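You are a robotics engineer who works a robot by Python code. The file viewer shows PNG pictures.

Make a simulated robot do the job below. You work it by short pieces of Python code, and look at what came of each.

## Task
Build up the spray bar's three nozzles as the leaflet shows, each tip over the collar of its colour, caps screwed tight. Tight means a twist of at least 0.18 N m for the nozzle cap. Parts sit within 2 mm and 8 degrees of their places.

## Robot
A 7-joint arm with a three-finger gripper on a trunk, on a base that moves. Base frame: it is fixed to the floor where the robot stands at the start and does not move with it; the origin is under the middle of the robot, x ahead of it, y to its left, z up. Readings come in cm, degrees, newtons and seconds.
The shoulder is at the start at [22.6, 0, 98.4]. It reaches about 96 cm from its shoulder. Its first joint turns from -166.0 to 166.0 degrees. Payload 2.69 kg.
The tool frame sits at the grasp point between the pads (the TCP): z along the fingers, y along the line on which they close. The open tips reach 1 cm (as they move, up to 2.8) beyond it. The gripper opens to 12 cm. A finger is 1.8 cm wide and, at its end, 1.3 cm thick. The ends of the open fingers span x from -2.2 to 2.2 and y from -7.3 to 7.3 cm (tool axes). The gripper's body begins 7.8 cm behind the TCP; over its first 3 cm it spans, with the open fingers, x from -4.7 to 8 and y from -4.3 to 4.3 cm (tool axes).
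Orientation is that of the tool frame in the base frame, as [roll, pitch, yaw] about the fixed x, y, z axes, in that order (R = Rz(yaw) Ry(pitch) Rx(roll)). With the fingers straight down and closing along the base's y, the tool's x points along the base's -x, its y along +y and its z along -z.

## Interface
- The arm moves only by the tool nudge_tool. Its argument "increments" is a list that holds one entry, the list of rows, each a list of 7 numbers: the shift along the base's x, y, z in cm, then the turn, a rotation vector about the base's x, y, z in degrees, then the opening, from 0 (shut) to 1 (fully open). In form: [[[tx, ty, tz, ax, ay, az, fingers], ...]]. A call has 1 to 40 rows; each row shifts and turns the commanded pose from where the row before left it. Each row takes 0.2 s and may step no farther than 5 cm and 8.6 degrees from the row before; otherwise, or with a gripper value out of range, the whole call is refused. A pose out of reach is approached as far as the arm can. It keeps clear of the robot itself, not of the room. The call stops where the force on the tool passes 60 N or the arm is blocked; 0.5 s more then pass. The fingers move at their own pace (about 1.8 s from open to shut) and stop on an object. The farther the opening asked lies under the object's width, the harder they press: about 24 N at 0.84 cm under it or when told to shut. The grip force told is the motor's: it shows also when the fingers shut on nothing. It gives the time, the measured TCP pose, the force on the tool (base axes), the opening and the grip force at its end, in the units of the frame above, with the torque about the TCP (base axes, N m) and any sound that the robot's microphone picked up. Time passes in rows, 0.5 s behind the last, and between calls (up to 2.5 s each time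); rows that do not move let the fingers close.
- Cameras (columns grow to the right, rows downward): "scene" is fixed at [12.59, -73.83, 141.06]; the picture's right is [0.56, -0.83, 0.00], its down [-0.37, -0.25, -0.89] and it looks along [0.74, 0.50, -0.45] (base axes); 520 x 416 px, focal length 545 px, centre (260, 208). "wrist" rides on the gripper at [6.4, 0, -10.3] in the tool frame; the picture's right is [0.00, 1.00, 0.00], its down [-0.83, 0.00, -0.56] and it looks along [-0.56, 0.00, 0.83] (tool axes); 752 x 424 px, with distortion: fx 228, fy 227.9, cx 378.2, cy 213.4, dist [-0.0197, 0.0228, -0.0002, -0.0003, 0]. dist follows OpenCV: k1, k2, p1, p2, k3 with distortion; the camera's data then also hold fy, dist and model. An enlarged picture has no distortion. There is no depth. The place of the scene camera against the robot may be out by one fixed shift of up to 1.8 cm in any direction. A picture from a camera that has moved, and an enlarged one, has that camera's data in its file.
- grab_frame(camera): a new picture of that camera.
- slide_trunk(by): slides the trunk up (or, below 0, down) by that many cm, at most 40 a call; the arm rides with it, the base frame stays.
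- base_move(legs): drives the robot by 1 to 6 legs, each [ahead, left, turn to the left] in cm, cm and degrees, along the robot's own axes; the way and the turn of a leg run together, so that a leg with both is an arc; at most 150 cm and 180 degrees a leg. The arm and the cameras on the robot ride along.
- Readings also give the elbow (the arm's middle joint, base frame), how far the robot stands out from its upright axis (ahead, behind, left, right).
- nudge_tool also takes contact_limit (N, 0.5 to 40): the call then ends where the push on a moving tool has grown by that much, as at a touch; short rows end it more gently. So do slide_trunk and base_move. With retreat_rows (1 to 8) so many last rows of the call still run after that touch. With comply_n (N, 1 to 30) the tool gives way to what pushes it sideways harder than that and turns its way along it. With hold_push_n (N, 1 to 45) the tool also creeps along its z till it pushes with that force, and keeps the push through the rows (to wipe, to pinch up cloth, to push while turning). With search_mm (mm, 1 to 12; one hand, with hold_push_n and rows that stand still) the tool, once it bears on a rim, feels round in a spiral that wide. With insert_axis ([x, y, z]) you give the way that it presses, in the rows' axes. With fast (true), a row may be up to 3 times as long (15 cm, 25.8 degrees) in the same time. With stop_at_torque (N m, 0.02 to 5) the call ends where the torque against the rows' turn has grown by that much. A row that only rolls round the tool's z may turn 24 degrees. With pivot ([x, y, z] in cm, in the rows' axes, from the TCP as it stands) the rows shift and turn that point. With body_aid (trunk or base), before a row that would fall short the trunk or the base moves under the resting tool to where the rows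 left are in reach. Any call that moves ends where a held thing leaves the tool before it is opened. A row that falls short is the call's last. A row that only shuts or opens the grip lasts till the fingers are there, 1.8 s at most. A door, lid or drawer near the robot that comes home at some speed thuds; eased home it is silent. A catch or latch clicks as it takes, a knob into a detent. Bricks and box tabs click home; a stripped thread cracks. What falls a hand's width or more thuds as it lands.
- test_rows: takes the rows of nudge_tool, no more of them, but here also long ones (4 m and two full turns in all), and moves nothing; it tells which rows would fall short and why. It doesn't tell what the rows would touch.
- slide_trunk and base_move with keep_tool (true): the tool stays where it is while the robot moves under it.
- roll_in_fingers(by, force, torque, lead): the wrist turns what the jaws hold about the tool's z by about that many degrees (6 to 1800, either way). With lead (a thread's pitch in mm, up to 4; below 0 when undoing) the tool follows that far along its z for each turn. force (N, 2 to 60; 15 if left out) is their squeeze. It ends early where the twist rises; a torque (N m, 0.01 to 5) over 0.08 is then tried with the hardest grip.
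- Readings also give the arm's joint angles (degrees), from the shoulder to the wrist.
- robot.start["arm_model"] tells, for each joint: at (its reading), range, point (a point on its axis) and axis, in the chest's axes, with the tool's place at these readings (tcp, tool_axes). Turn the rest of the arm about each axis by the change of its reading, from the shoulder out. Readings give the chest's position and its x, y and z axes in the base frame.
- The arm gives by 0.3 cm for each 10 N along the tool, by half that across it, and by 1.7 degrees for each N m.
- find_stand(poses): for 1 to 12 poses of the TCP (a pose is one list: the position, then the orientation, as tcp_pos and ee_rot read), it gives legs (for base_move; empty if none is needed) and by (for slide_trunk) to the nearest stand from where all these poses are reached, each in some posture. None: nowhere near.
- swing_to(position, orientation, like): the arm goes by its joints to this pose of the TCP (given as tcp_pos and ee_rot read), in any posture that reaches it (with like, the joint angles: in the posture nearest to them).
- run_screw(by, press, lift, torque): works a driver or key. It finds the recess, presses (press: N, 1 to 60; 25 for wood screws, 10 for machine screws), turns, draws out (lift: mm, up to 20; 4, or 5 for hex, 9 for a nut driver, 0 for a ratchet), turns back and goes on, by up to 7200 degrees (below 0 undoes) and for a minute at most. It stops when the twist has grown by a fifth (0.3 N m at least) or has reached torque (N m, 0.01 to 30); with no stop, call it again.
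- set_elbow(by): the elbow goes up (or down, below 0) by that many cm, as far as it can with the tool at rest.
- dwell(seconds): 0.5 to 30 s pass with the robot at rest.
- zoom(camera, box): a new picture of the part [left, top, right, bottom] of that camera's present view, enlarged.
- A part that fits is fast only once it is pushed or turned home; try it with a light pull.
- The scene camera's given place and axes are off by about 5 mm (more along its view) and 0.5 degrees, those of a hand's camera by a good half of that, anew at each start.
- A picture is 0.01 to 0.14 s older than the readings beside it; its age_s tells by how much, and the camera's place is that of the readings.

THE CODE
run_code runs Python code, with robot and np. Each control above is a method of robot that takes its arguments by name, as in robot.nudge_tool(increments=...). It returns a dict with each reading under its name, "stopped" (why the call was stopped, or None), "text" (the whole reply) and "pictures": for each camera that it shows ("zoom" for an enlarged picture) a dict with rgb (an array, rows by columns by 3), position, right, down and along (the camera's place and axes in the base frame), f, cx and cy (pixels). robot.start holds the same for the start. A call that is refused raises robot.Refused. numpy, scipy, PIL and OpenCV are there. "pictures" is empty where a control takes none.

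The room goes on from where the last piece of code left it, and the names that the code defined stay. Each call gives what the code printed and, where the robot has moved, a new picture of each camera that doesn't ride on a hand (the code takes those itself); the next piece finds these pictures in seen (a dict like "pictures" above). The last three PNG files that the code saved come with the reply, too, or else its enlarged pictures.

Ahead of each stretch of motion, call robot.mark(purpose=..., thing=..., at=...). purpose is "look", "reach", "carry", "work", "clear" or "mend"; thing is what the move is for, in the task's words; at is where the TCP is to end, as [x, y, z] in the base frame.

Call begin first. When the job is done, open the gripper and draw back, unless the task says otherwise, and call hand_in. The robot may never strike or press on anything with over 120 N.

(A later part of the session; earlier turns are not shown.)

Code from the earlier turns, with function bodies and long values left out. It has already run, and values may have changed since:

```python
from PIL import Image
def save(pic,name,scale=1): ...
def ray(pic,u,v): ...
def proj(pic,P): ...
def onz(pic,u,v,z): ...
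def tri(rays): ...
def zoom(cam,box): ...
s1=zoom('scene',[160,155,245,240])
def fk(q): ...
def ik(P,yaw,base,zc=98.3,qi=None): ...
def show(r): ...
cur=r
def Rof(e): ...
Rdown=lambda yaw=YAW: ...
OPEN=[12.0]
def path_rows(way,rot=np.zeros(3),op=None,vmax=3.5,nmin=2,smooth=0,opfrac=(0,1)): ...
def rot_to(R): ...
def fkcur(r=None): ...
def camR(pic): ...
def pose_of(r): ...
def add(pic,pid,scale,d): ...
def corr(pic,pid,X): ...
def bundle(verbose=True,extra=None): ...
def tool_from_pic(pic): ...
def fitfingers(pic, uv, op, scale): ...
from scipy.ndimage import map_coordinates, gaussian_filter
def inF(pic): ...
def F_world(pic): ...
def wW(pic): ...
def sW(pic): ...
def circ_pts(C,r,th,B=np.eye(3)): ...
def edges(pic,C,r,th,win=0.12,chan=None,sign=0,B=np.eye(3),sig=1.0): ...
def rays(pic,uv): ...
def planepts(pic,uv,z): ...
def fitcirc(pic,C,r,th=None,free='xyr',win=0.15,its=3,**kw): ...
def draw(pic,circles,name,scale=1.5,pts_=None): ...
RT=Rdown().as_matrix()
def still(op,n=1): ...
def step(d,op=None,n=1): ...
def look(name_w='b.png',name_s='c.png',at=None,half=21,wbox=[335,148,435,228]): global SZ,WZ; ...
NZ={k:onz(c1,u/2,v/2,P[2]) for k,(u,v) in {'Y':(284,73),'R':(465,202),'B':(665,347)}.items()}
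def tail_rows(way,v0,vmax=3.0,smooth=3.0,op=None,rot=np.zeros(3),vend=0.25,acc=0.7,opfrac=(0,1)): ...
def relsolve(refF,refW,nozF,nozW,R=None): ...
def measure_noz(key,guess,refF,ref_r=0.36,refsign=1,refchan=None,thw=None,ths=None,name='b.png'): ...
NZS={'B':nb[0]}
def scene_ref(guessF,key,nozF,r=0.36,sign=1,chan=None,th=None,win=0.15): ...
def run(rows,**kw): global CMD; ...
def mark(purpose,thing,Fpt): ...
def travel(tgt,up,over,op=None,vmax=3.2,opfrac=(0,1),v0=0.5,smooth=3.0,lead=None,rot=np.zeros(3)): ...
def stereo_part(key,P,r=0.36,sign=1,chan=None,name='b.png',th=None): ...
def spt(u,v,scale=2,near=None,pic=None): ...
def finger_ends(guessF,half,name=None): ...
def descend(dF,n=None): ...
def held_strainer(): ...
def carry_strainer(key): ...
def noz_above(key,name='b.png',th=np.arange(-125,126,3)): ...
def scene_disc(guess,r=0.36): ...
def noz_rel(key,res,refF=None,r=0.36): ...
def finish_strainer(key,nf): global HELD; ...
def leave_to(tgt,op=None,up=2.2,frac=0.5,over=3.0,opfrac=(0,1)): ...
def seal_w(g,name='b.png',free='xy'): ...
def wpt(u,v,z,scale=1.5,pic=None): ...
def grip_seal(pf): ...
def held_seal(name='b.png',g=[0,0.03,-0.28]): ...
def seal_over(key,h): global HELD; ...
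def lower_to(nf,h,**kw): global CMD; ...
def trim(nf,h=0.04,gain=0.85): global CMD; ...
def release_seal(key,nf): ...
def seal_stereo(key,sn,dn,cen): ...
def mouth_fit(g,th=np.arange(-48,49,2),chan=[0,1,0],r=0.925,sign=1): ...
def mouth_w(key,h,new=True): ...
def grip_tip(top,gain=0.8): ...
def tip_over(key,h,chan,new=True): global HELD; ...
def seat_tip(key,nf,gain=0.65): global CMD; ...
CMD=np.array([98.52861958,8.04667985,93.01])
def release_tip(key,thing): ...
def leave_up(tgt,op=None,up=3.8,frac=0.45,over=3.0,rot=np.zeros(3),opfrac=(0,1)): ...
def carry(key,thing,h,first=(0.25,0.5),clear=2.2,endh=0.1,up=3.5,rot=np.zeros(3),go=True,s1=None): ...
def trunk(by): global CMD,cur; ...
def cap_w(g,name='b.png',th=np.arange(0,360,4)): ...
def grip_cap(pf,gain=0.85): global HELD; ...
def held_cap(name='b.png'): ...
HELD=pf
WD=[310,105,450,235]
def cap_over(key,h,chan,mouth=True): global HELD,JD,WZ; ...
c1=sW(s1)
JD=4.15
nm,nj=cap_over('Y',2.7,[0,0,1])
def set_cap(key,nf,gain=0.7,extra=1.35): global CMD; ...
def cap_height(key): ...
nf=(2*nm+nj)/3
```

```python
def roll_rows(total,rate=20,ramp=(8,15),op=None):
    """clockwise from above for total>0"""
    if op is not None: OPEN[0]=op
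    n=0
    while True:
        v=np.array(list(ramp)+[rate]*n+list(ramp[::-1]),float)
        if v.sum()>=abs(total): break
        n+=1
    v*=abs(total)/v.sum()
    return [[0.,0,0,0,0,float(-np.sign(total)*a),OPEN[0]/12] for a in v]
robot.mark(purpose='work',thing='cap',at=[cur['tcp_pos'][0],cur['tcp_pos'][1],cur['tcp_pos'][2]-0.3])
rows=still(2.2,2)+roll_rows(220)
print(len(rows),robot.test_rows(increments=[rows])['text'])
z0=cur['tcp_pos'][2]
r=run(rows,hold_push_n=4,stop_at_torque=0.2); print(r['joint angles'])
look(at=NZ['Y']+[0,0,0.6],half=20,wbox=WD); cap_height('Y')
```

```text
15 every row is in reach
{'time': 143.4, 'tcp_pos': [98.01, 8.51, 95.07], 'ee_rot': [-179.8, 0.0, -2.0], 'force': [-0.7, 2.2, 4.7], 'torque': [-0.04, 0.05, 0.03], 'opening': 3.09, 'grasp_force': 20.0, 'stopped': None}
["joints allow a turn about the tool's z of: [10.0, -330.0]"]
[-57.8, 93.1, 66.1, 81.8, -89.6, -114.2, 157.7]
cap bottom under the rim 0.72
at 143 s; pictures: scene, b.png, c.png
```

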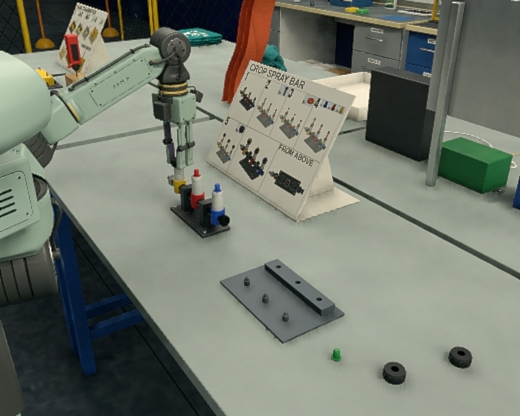

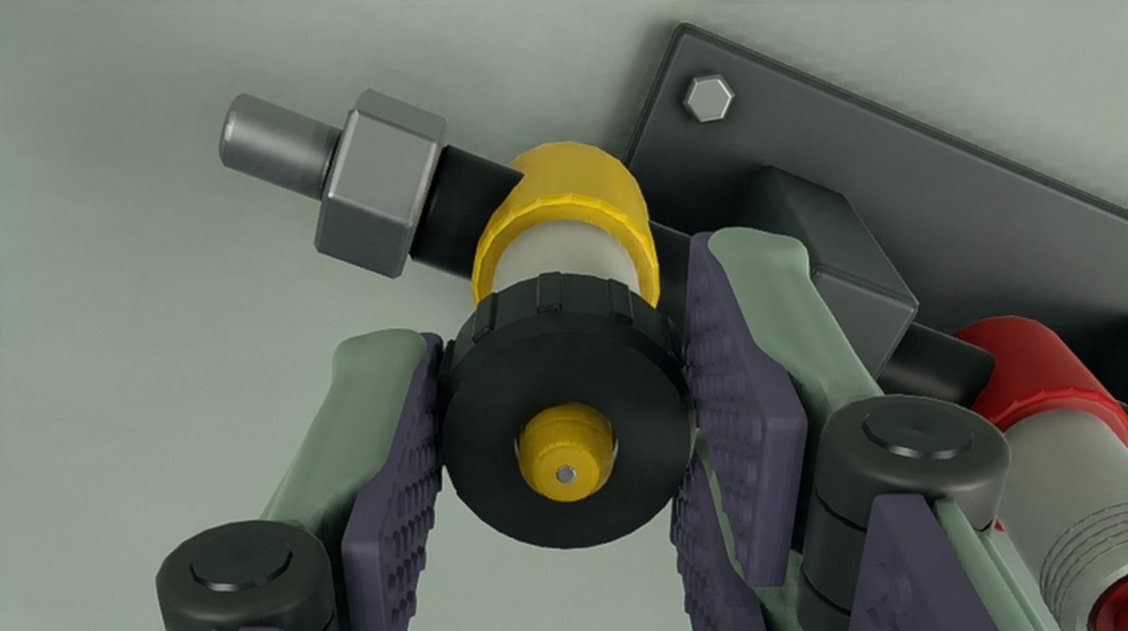

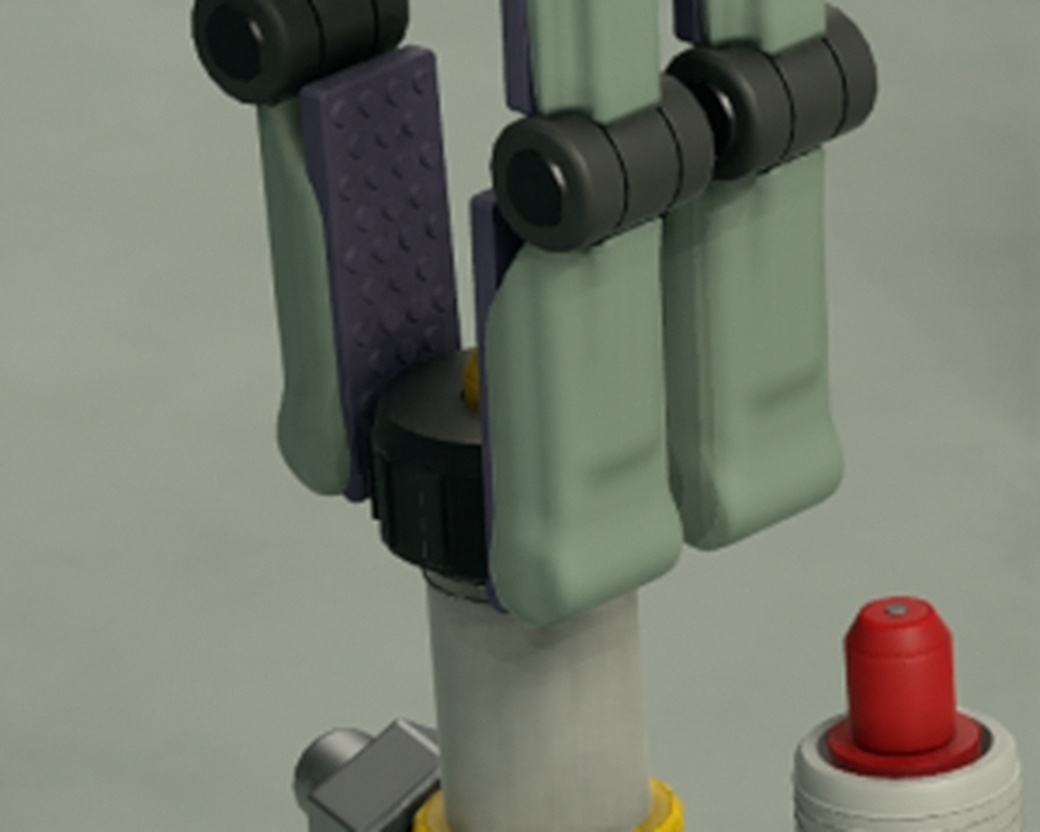

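```python
def regrip(back,lift=0.13):
    rows=still(4.1,1)+step([0,0,lift])
    rb=roll_rows(-back,rate=23.5,ramp=(10,18))
    t=robot.test_rows(increments=[rows+rb])['text']; print(t); assert 'every row' in t
    r=run(rows+rb+still(4.1,1)+still(3.3,1)+still(2.2,1)); print(r['joint angles']); return r
r=regrip(320)
look('a.png',None,at=NZ['Y']+[0,0,0.6],half=20,wbox=WD); save(SZ,'d.png',1.5); cap_height('Y')
```

```text
every row is in reach
{'time': 148.9, 'tcp_pos': [98.12, 8.27, 94.95], 'ee_rot': [-179.8, 0.1, -42.0], 'force': [0.7, 0.7, -1.3], 'torque': [0.03, -0.05, 0.03], 'opening': 3.11, 'grasp_force': 19.9, 'stopped': None}
['mean force: [0.15, 0.04, 0.09]', "joints allow a turn about the tool's z of: [330.0, -20.0]"]
[-62.3, 114.4, 90.7, 82.0, -114.1, -92.7, -158.0]
cap bottom under the rim 0.985
at 149 s; pictures: scene, a.png, d.png
```

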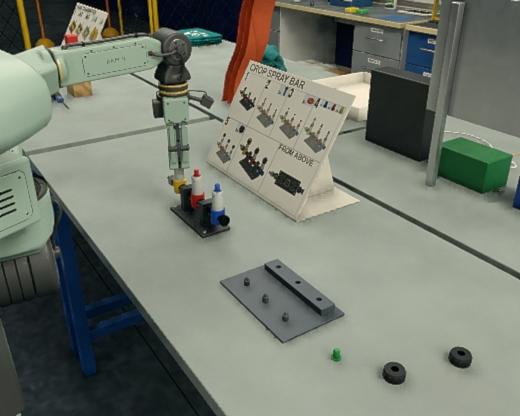

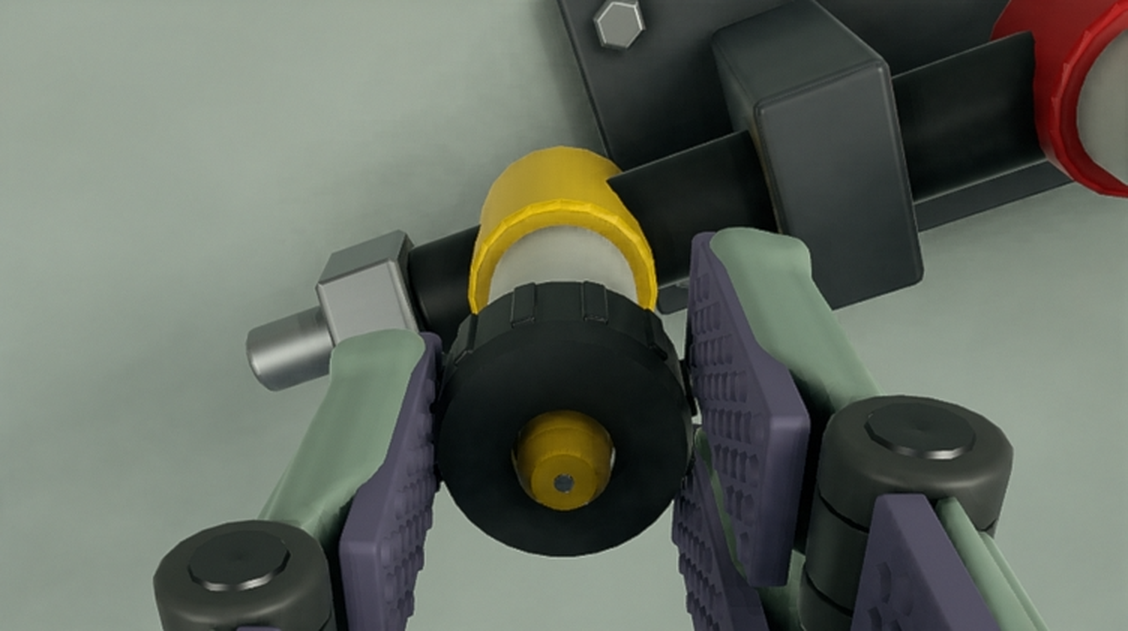

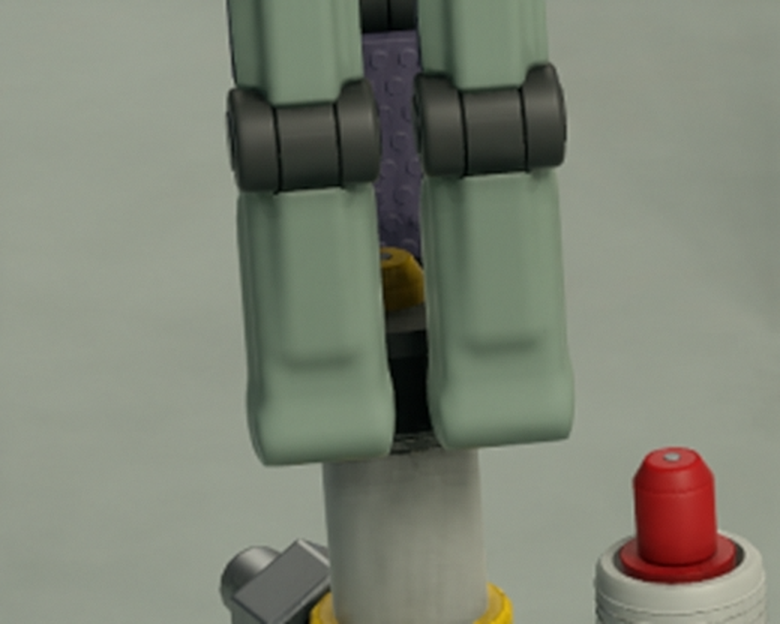

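```python
rows=roll_rows(320,rate=16,ramp=(6,12))
print(len(rows))
r=run(rows,hold_push_n=3,stop_at_torque=0.14); print(r['joint angles'])
look(at=NZ['Y']+[0,0,0.6],half=20,wbox=WD); cap_height('Y')
```

```text
22
{'time': 153.8, 'tcp_pos': [98.12, 8.38, 94.83], 'ee_rot': [179.9, -0.2, -2.2], 'force': [3.3, 2.4, 2.8], 'torque': [0.03, 0.03, 0.04], 'opening': 3.11, 'grasp_force': 19.8, 'stopped': None}
["joints allow a turn about the tool's z of: [10.0, -330.0]"]
[-57.9, 92.4, 65.7, 82.2, -89.1, -114.1, 157.7]
cap bottom under the rim 0.935
at 154 s; pictures: scene, b.png, c.png
```

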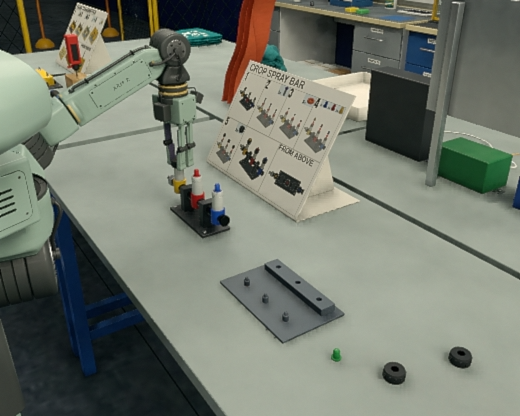

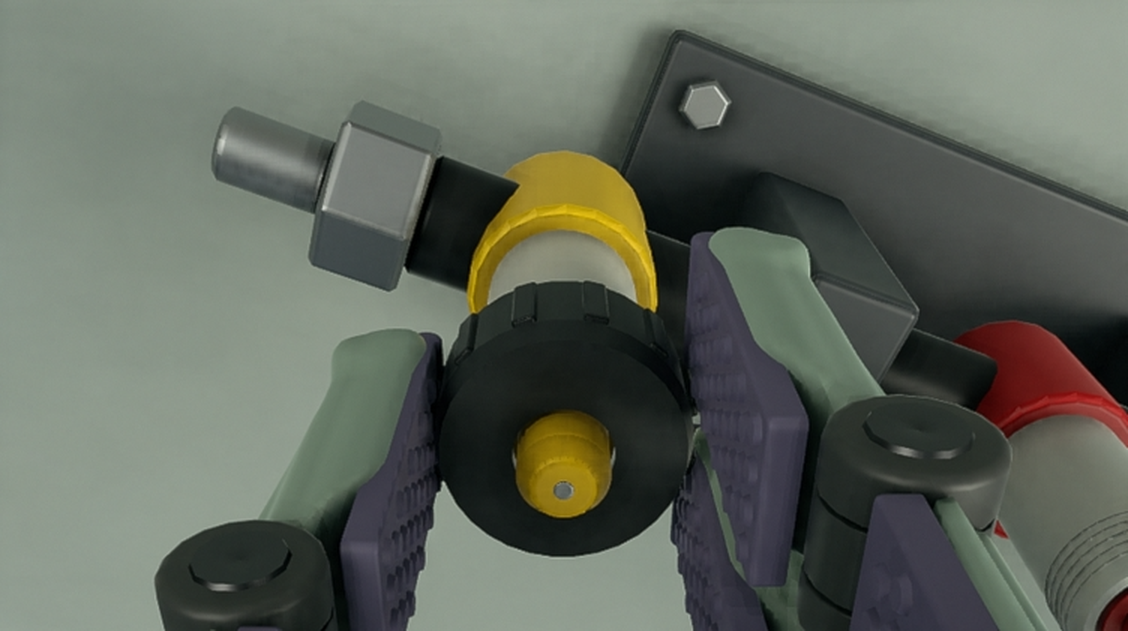

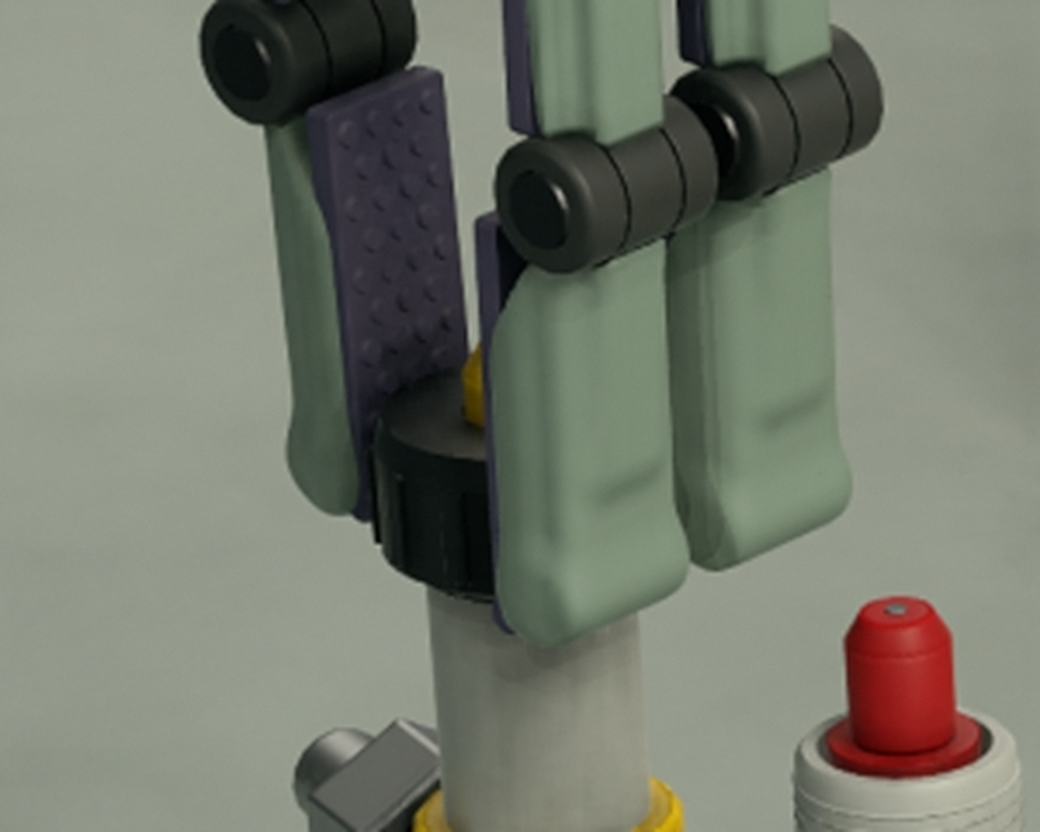

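```python
r=regrip(320,lift=0.14)
rows=roll_rows(320,rate=14,ramp=(6,11))
r=run(rows,hold_push_n=3,stop_at_torque=0.14); print(r['joint angles'])
look(at=NZ['Y']+[0,0,0.6],half=20,wbox=WD); cap_height('Y')
```

```text
every row is in reach
{'time': 159.4, 'tcp_pos': [98.12, 8.39, 94.84], 'ee_rot': [180.0, -0.1, -42.0], 'force': [2.8, 1.3, -0.7], 'torque': [-0.05, 0.1, 0.0], 'opening': 3.09, 'grasp_force': 23.7, 'stopped': None}
['mean force: [0.76, 0.4, 0.26]', "joints allow a turn about the tool's z of: [330.0, -20.0]"]
[-62.5, 114.0, 90.3, 82.0, -113.8, -92.9, -158.0]
{'time': 164.9, 'tcp_pos': [98.16, 8.44, 94.75], 'ee_rot': [-179.9, -0.3, -2.2], 'force': [4.0, 1.4, 3.5], 'torque': [0.02, 0.0, 0.07], 'opening': 3.09, 'grasp_force': 23.4, 'stopped': None}
["joints allow a turn about the tool's z of: [10.0, -330.0]"]
[-58.1, 92.4, 65.8, 82.4, -89.1, -114.0, 157.6]
cap bottom under the rim 1.035
at 165 s; pictures: scene, b.png, c.png
```

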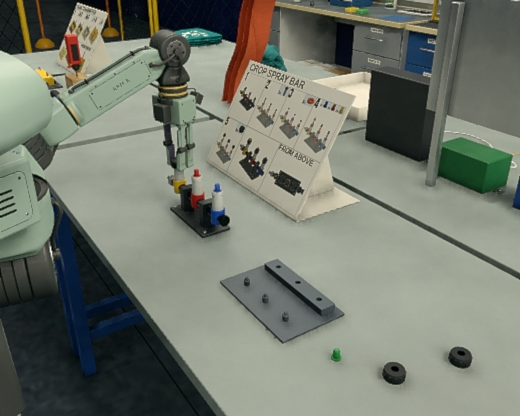

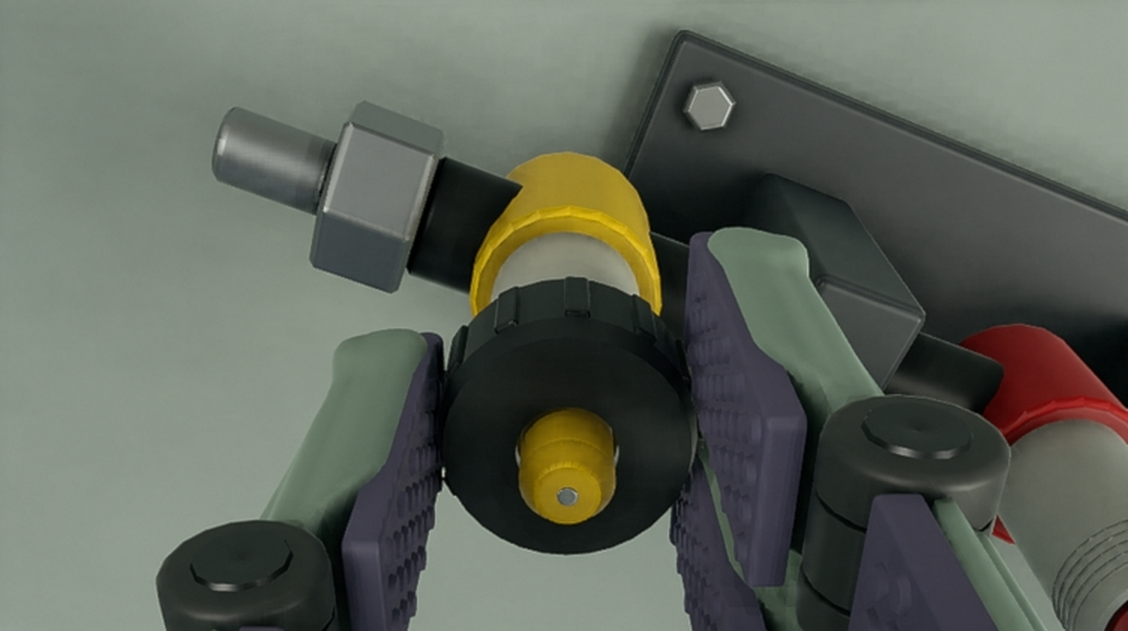

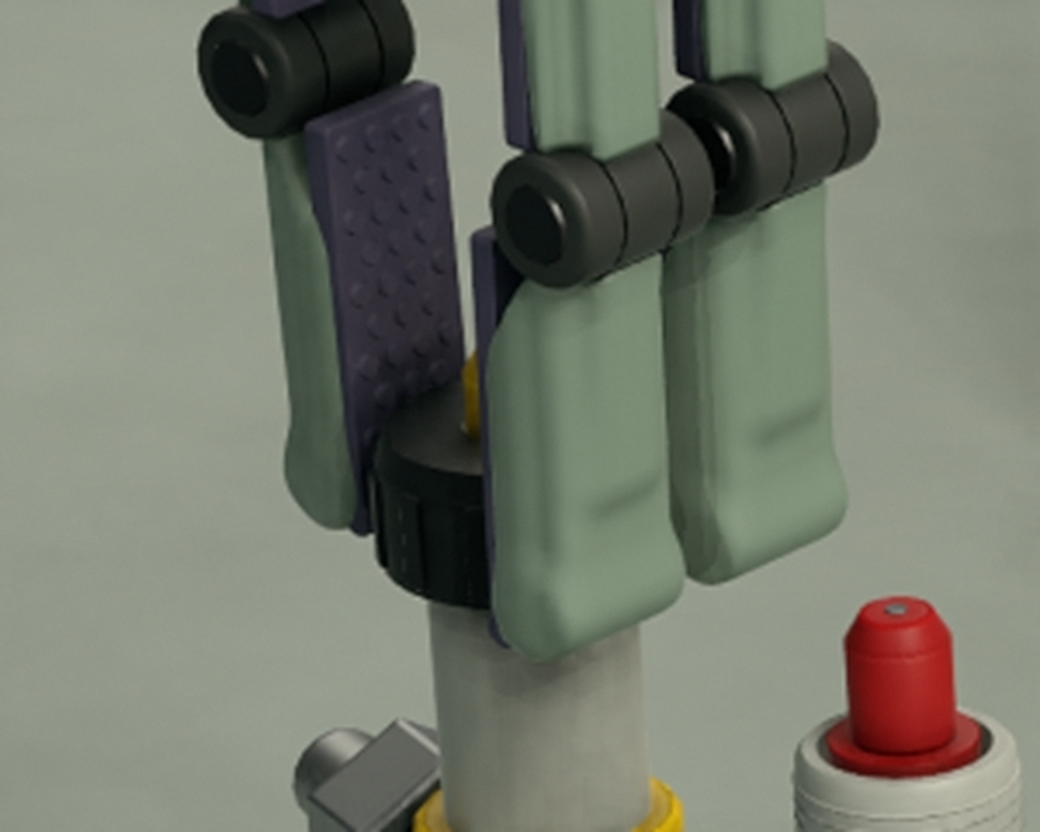

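```python
r=regrip(200,lift=0.14)
rows=roll_rows(200,rate=9,ramp=(4,7))
r=run(rows,hold_push_n=3,stop_at_torque=0.2); print(r['joint angles'])
look(at=NZ['Y']+[0,0,0.6],half=20,wbox=WD); cap_height('Y')
```

```text
every row is in reach
{'time': 169.2, 'tcp_pos': [98.08, 8.43, 94.66], 'ee_rot': [-180.0, 0.0, -161.9], 'force': [0.4, 0.3, 0.5], 'torque': [0.04, 0.0, 0.01], 'opening': 3.09, 'grasp_force': 19.6, 'stopped': None}
['mean force: [0.11, 0.01, -0.04]', "joints allow a turn about the tool's z of: [210.0, -140.0]"]
[-62.4, 111.3, 87.5, 82.1, -110.9, -95.2, -39.1]
{'time': 174.4, 'tcp_pos': [97.96, 8.53, 94.61], 'ee_rot': [-179.7, -0.1, -2.0], 'force': [0.8, 0.6, 2.3], 'torque': [-0.06, 0.05, 0.05], 'opening': 3.09, 'grasp_force': 19.3, 'stopped': None}
["joints allow a turn about the tool's z of: [10.0, -330.0]"]
[-59.2, 95.6, 69.8, 82.3, -92.7, -110.7, 157.5]
cap bottom under the rim 1.145
at 174 s; pictures: scene, b.png, c.png
```

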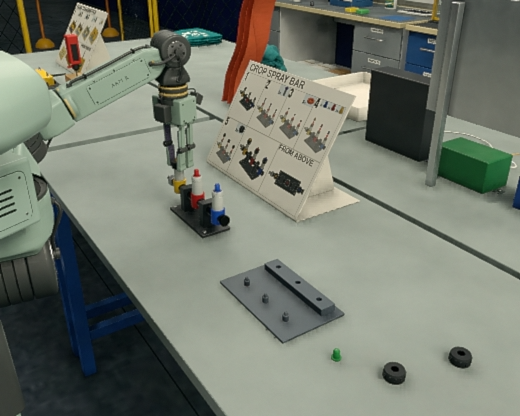

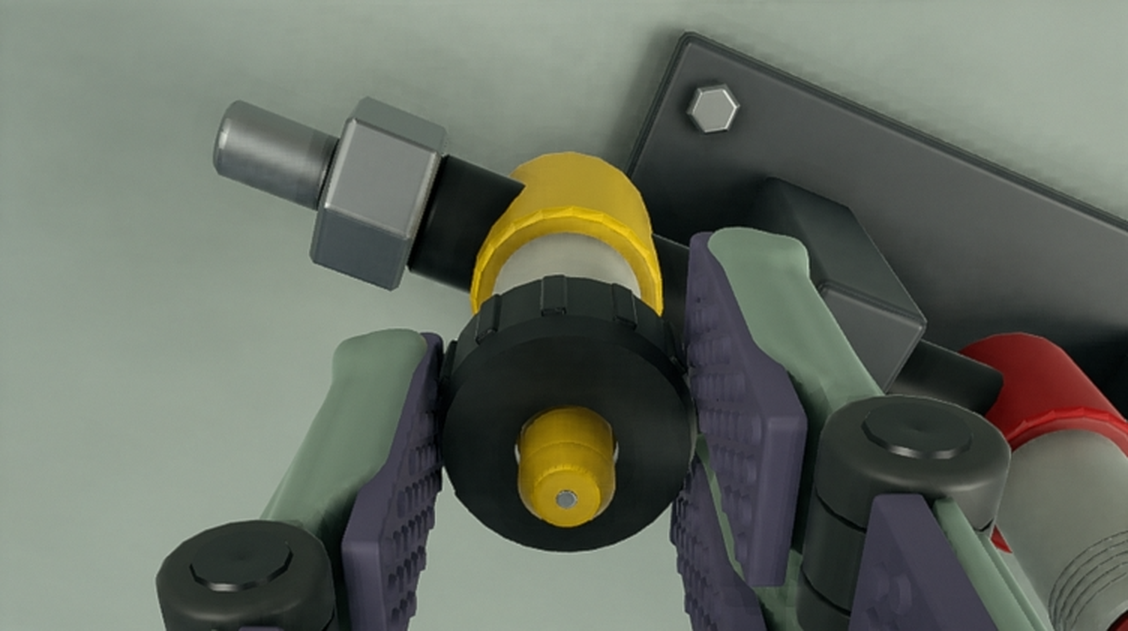

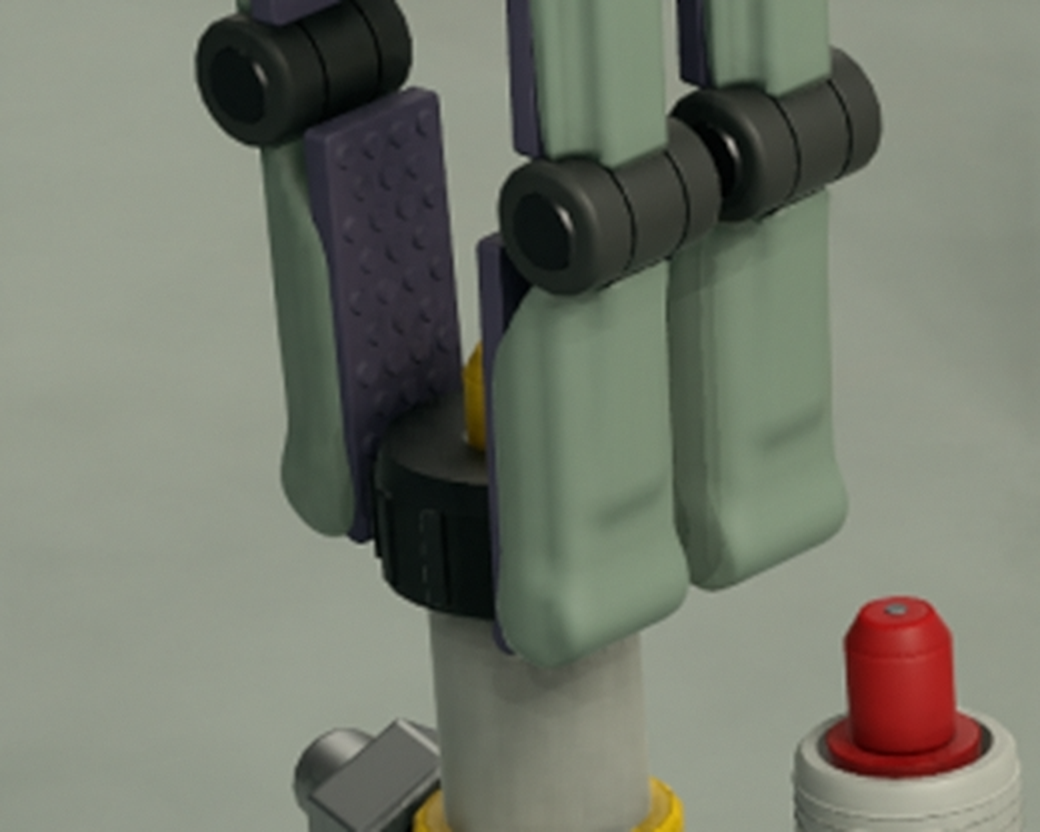

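```python
r=regrip(220,lift=0.10)
rows=roll_rows(220,rate=9,ramp=(4,7))
r=run(rows,hold_push_n=3,stop_at_torque=0.2); print(r['joint angles'])
look(at=NZ['Y']+[0,0,0.6],half=20,wbox=WD); cap_height('Y')
```

```text
every row is in reach
{'time': 178.9, 'tcp_pos': [98.01, 8.48, 94.6], 'ee_rot': [-179.9, -0.3, -142.0], 'force': [0.5, 0.5, -0.5], 'torque': [0.0, 0.0, -0.02], 'opening': 3.09, 'grasp_force': 19.2, 'stopped': None}
['mean force: [0.28, -0.01, 0.03]', "joints allow a turn about the tool's z of: [230.0, -120.0]"]
[-62.3, 111.1, 87.7, 81.9, -110.9, -95.1, -58.9]
{'time': 180.6, 'tcp_pos': [98.1, 8.4, 94.53], 'ee_rot': [-179.8, -0.3, -172.6], 'force': [-0.7, 0.2, 0.4], 'torque': [-0.01, -0.05, -0.09], 'opening': 3.09, 'grasp_force': 19.5, 'stopped': 'stopped in row 6: the torque grew by the amount asked; the commanded pose is now the measured one'}
["joints allow a turn about the tool's z of: [200.0, -150.0]", 'stopped in row 6: the torque grew by the amount asked; the commanded pose is now the measured one']
[-61.9, 107.1, 83.1, 82.0, -106.4, -99.1, -29.7]
cap bottom under the rim 1.16
at 181 s; pictures: scene, b.png, c.png
```

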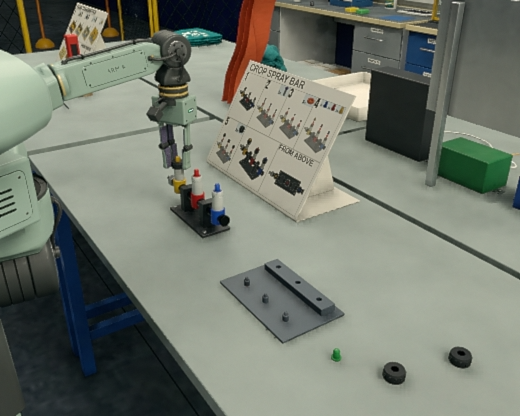

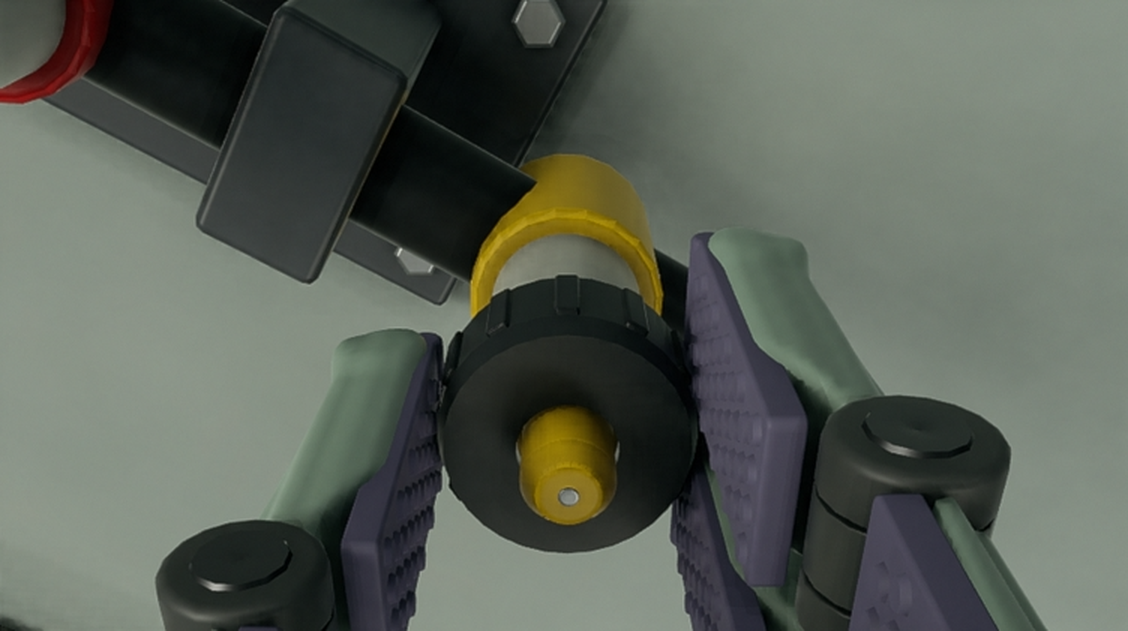

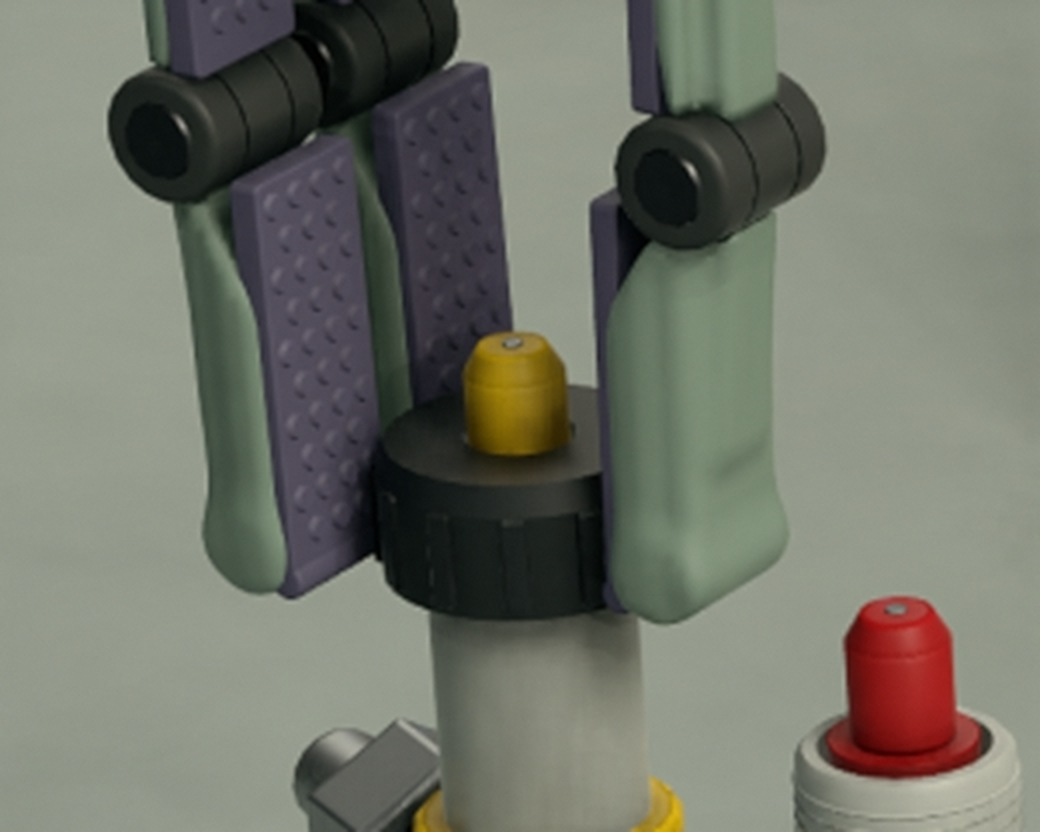

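```python
def twist(deg,n=2,**kw):
    rows=[[0.,0,0,0,0,-deg/n,OPEN[0]/12]]*n+still(OPEN[0],1)
    r=run(rows,**kw); print('yaw',r['ee_rot'][2],'J7',r['joint angles'][6],'twist',r['torque'][2]); return r
r=twist(2.0,stop_at_torque=0.45)
```

```text
{'time': 181.2, 'tcp_pos': [98.1, 8.4, 94.53], 'ee_rot': [-179.9, -0.3, -173.8], 'force': [-0.1, 0.3, 0.6], 'torque': [0.06, 0.01, 0.15], 'opening': 3.09, 'grasp_force': 19.3, 'stopped': None}
["joints allow a turn about the tool's z of: [200.0, -150.0]"]
yaw -173.8 J7 -28.5 twist 0.15
at 181 s; pictures: scene
```

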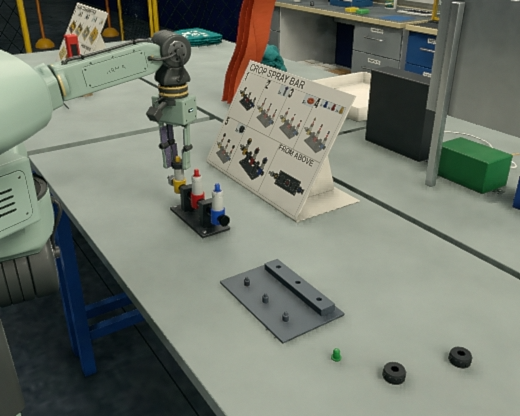

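```python
r=twist(3.0,n=3,stop_at_torque=0.25)
```

```text
{'time': 182.1, 'tcp_pos': [98.1, 8.4, 94.53], 'ee_rot': [-179.8, -0.6, -176.7], 'force': [-1.0, -1.5, 0.1], 'torque': [-0.01, 0.06, 0.2], 'opening': 3.09, 'grasp_force': 18.9, 'stopped': None}
["joints allow a turn about the tool's z of: [190.0, -150.0]"]
yaw -176.7 J7 -25.4 twist 0.2
at 182 s; pictures: scene
```

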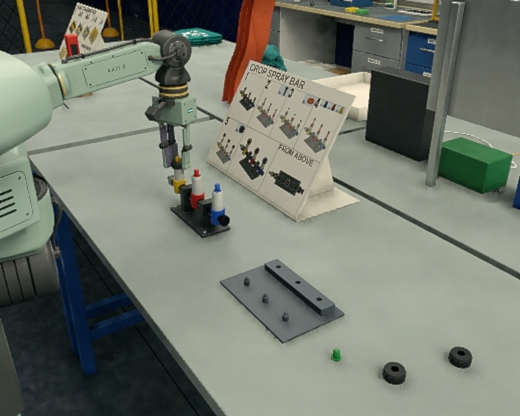

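```python
old=WZ
look(None,None,at=NZ['Y']+[0,0,0.6],half=20,wbox=WD)
def rib_angle(pic,C=None):
    q=inF(pic); g=gaussian_filter(np.asarray(pic['rgb'],float).mean(2),0.7)
    C=np.array([HELD[0],HELD[1],-0.5]) if C is None else C
    th=np.arange(-40,40,0.1); prof=np.mean([map_coordinates(g,proj(q,circ_pts(C+[0,0,dz],1.66,np.radians(th))).T[::-1],order=1) for dz in (-0.2,-0.1,0,0.1,0.2)],0)
    return th,prof-gaussian_filter(prof,40)
def rib_shift(a,b):
    th,p=rib_angle(a); _,p2=rib_angle(b); s=np.arange(-120,121); c=[np.dot(p[130:-130],np.roll(p2,-k)[130:-130]) for k in s]; return s[int(np.argmax(c))]*0.1
print('rib shift',rib_shift(old,WZ))
A=np.vstack([np.asarray(old['rgb'])[150:260,250:500],np.asarray(WZ['rgb'])[150:260,250:500]]); Image.fromarray(np.clip(A*1.8,0,255).astype(np.uint8)).resize((1000,880),Image.LANCZOS).save('a.png')
```

```text
rib shift -0.1
at 182 s; pictures: a.png
```

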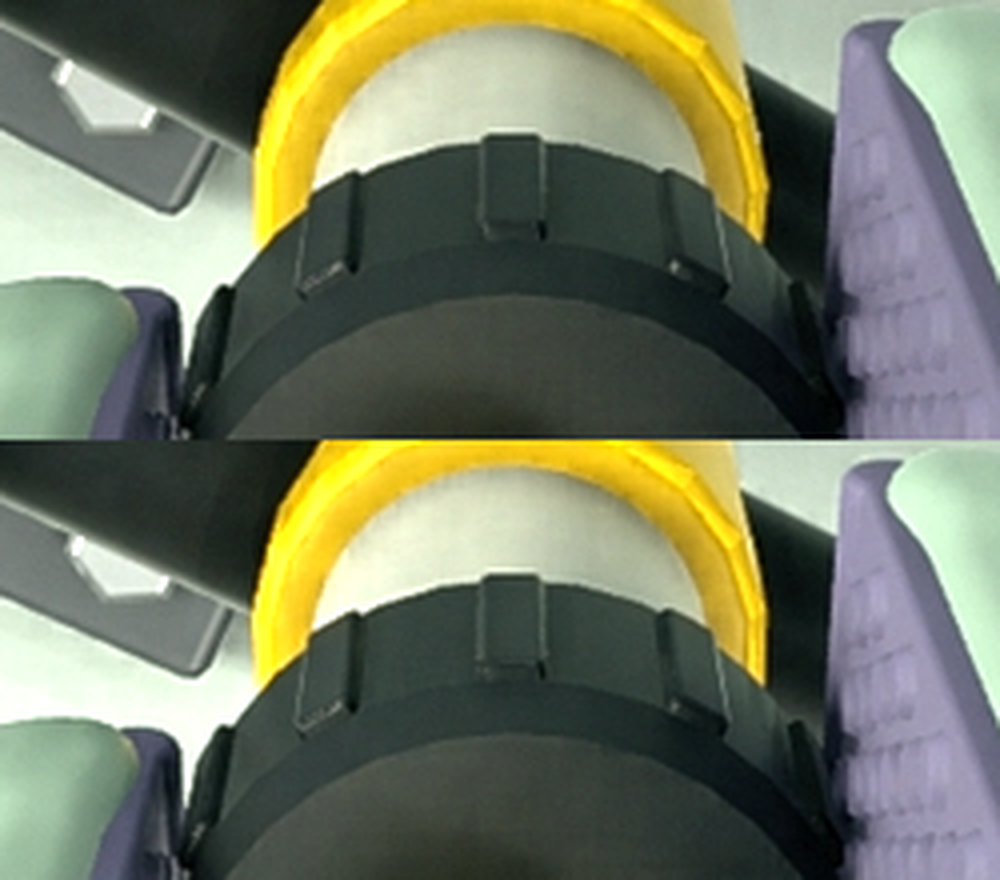

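```python
old=WZ
r=twist(8.0,n=4,stop_at_torque=0.2)
look(None,None,at=NZ['Y']+[0,0,0.6],half=20,wbox=WD); print('rib shift',rib_shift(old,WZ)); save(SZ,'c.png',1.5); cap_height('Y')
```

```text
{'time': 183.6, 'tcp_pos': [98.07, 8.4, 94.52], 'ee_rot': [-180.0, -0.7, 175.5], 'force': [-3.6, -2.5, 0.0], 'torque': [0.06, 0.09, 0.23], 'opening': 3.09, 'grasp_force': 19.1, 'stopped': None}
["joints allow a turn about the tool's z of: [190.0, -160.0]"]
yaw 175.5 J7 -17.8 twist 0.23
rib shift -5.0
cap bottom under the rim 1.16
at 184 s; pictures: scene, c.png
```

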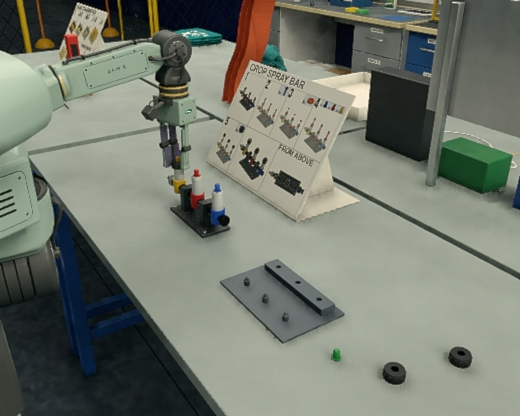

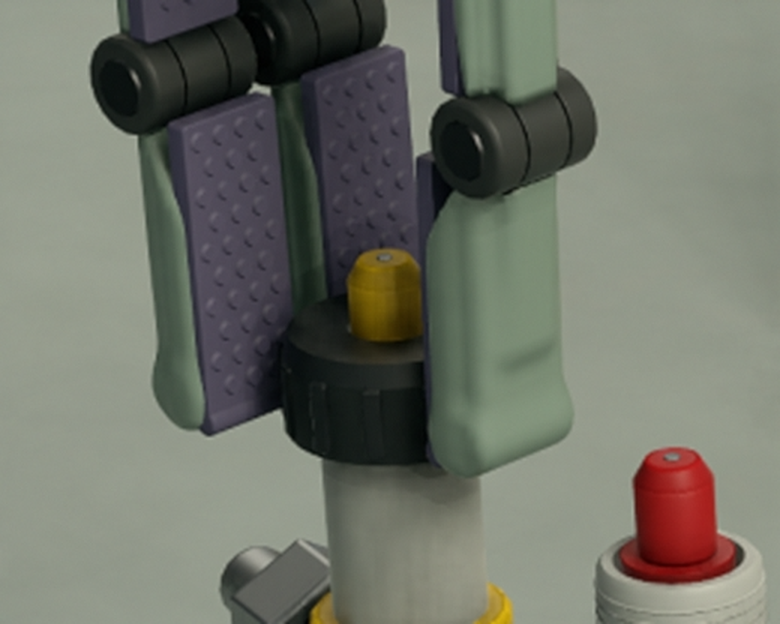

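```python
old=WZ
OPEN[0]=0.0
r=run(still(0.0,1)+[[0.,0,0,0,0,-2.0,0.0]]*3+still(0.0,1),stop_at_torque=0.2); print(r['ee_rot'],r['joint angles'])
look(None,None,at=NZ['Y']+[0,0,0.6],half=20,wbox=WD); print('rib shift',rib_shift(old,WZ))
```

```text
{'time': 185.2, 'tcp_pos': [97.94, 8.47, 94.55], 'ee_rot': [-179.9, -0.4, 169.1], 'force': [-3.9, -2.1, 0.4], 'torque': [-0.1, 0.13, 0.2], 'opening': 3.09, 'grasp_force': 19.5, 'stopped': None}
["joints allow a turn about the tool's z of: [180.0, -160.0]"]
[-179.9, -0.4, 169.1] [-61.8, 106.2, 82.0, 81.9, -105.3, -100.2, -11.6]
rib shift -5.9
at 185 s; pictures: scene, 336_zoom.png, 337_zoom.png
```

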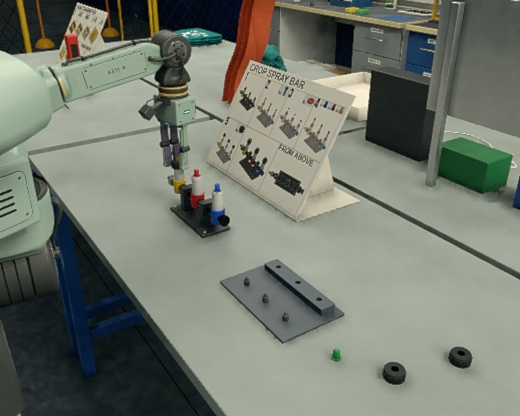

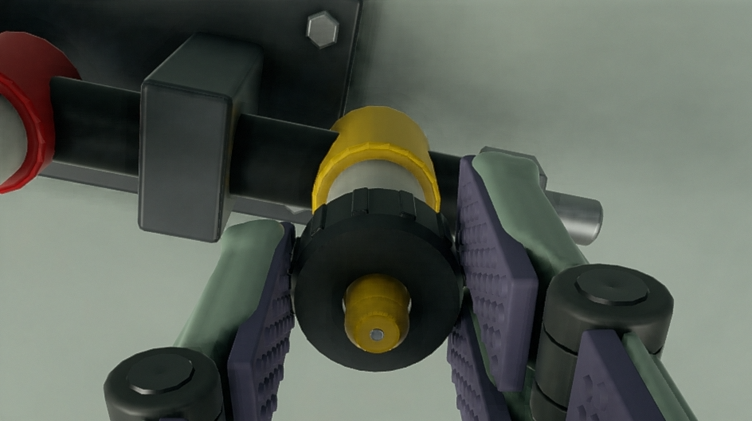

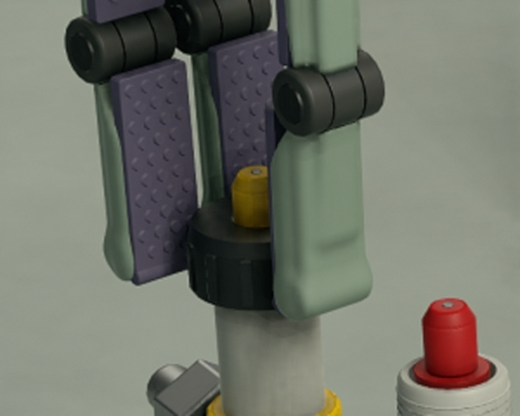

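```python
old=WZ; yaw0=cur['ee_rot'][2]
r=robot.roll_in_fingers(by=15,force=40,torque=0.27); cur=r; print(r['text'])
look(at=NZ['Y']+[0,0,0.6],half=20,wbox=WD); print('rib shift',rib_shift(old,WZ),'yaw change',r['ee_rot'][2]-yaw0); cap_height('Y')
```

```text
time: 196.1
tcp_pos: [97.97, 8.48, 94.55]
ee_rot: [-180.0, -0.7, 164.9]
force: [-0.1, 0.5, 0.3]
mean force: [0.29, -0.23, 0.02]
torque: [0.01, 0.03, -0.01]
opening: 4.72
grasp_force: 0.0
joint angles: [-61.5, 105.2, 80.9, 81.8, -104.1, -101.4, -7.7]
elbow: [64.71, 18.93, 110.33]
trunk travel left (down, up): [-58.2, 3.1]
robot x, y, heading: [22.25, -9.98, 0.0]
stands out: [80.8, 30.6, 35.5, 30.6]
chest position: [34.93, -9.78, 100.52]
chest axes: [[1.0, 0.0012, 0.0], [-0.0012, 1.0, 0.0], [0.0, 0.0, 1.0]]
fingers rolled: 1.0
strokes: 2
stopped: the twist at the wrist rose to the torque asked for
rib shift -3.3000000000000003 yaw change -4.199999999999989
cap bottom under the rim 1.16
at 196 s; pictures: scene, b.png, c.png
```

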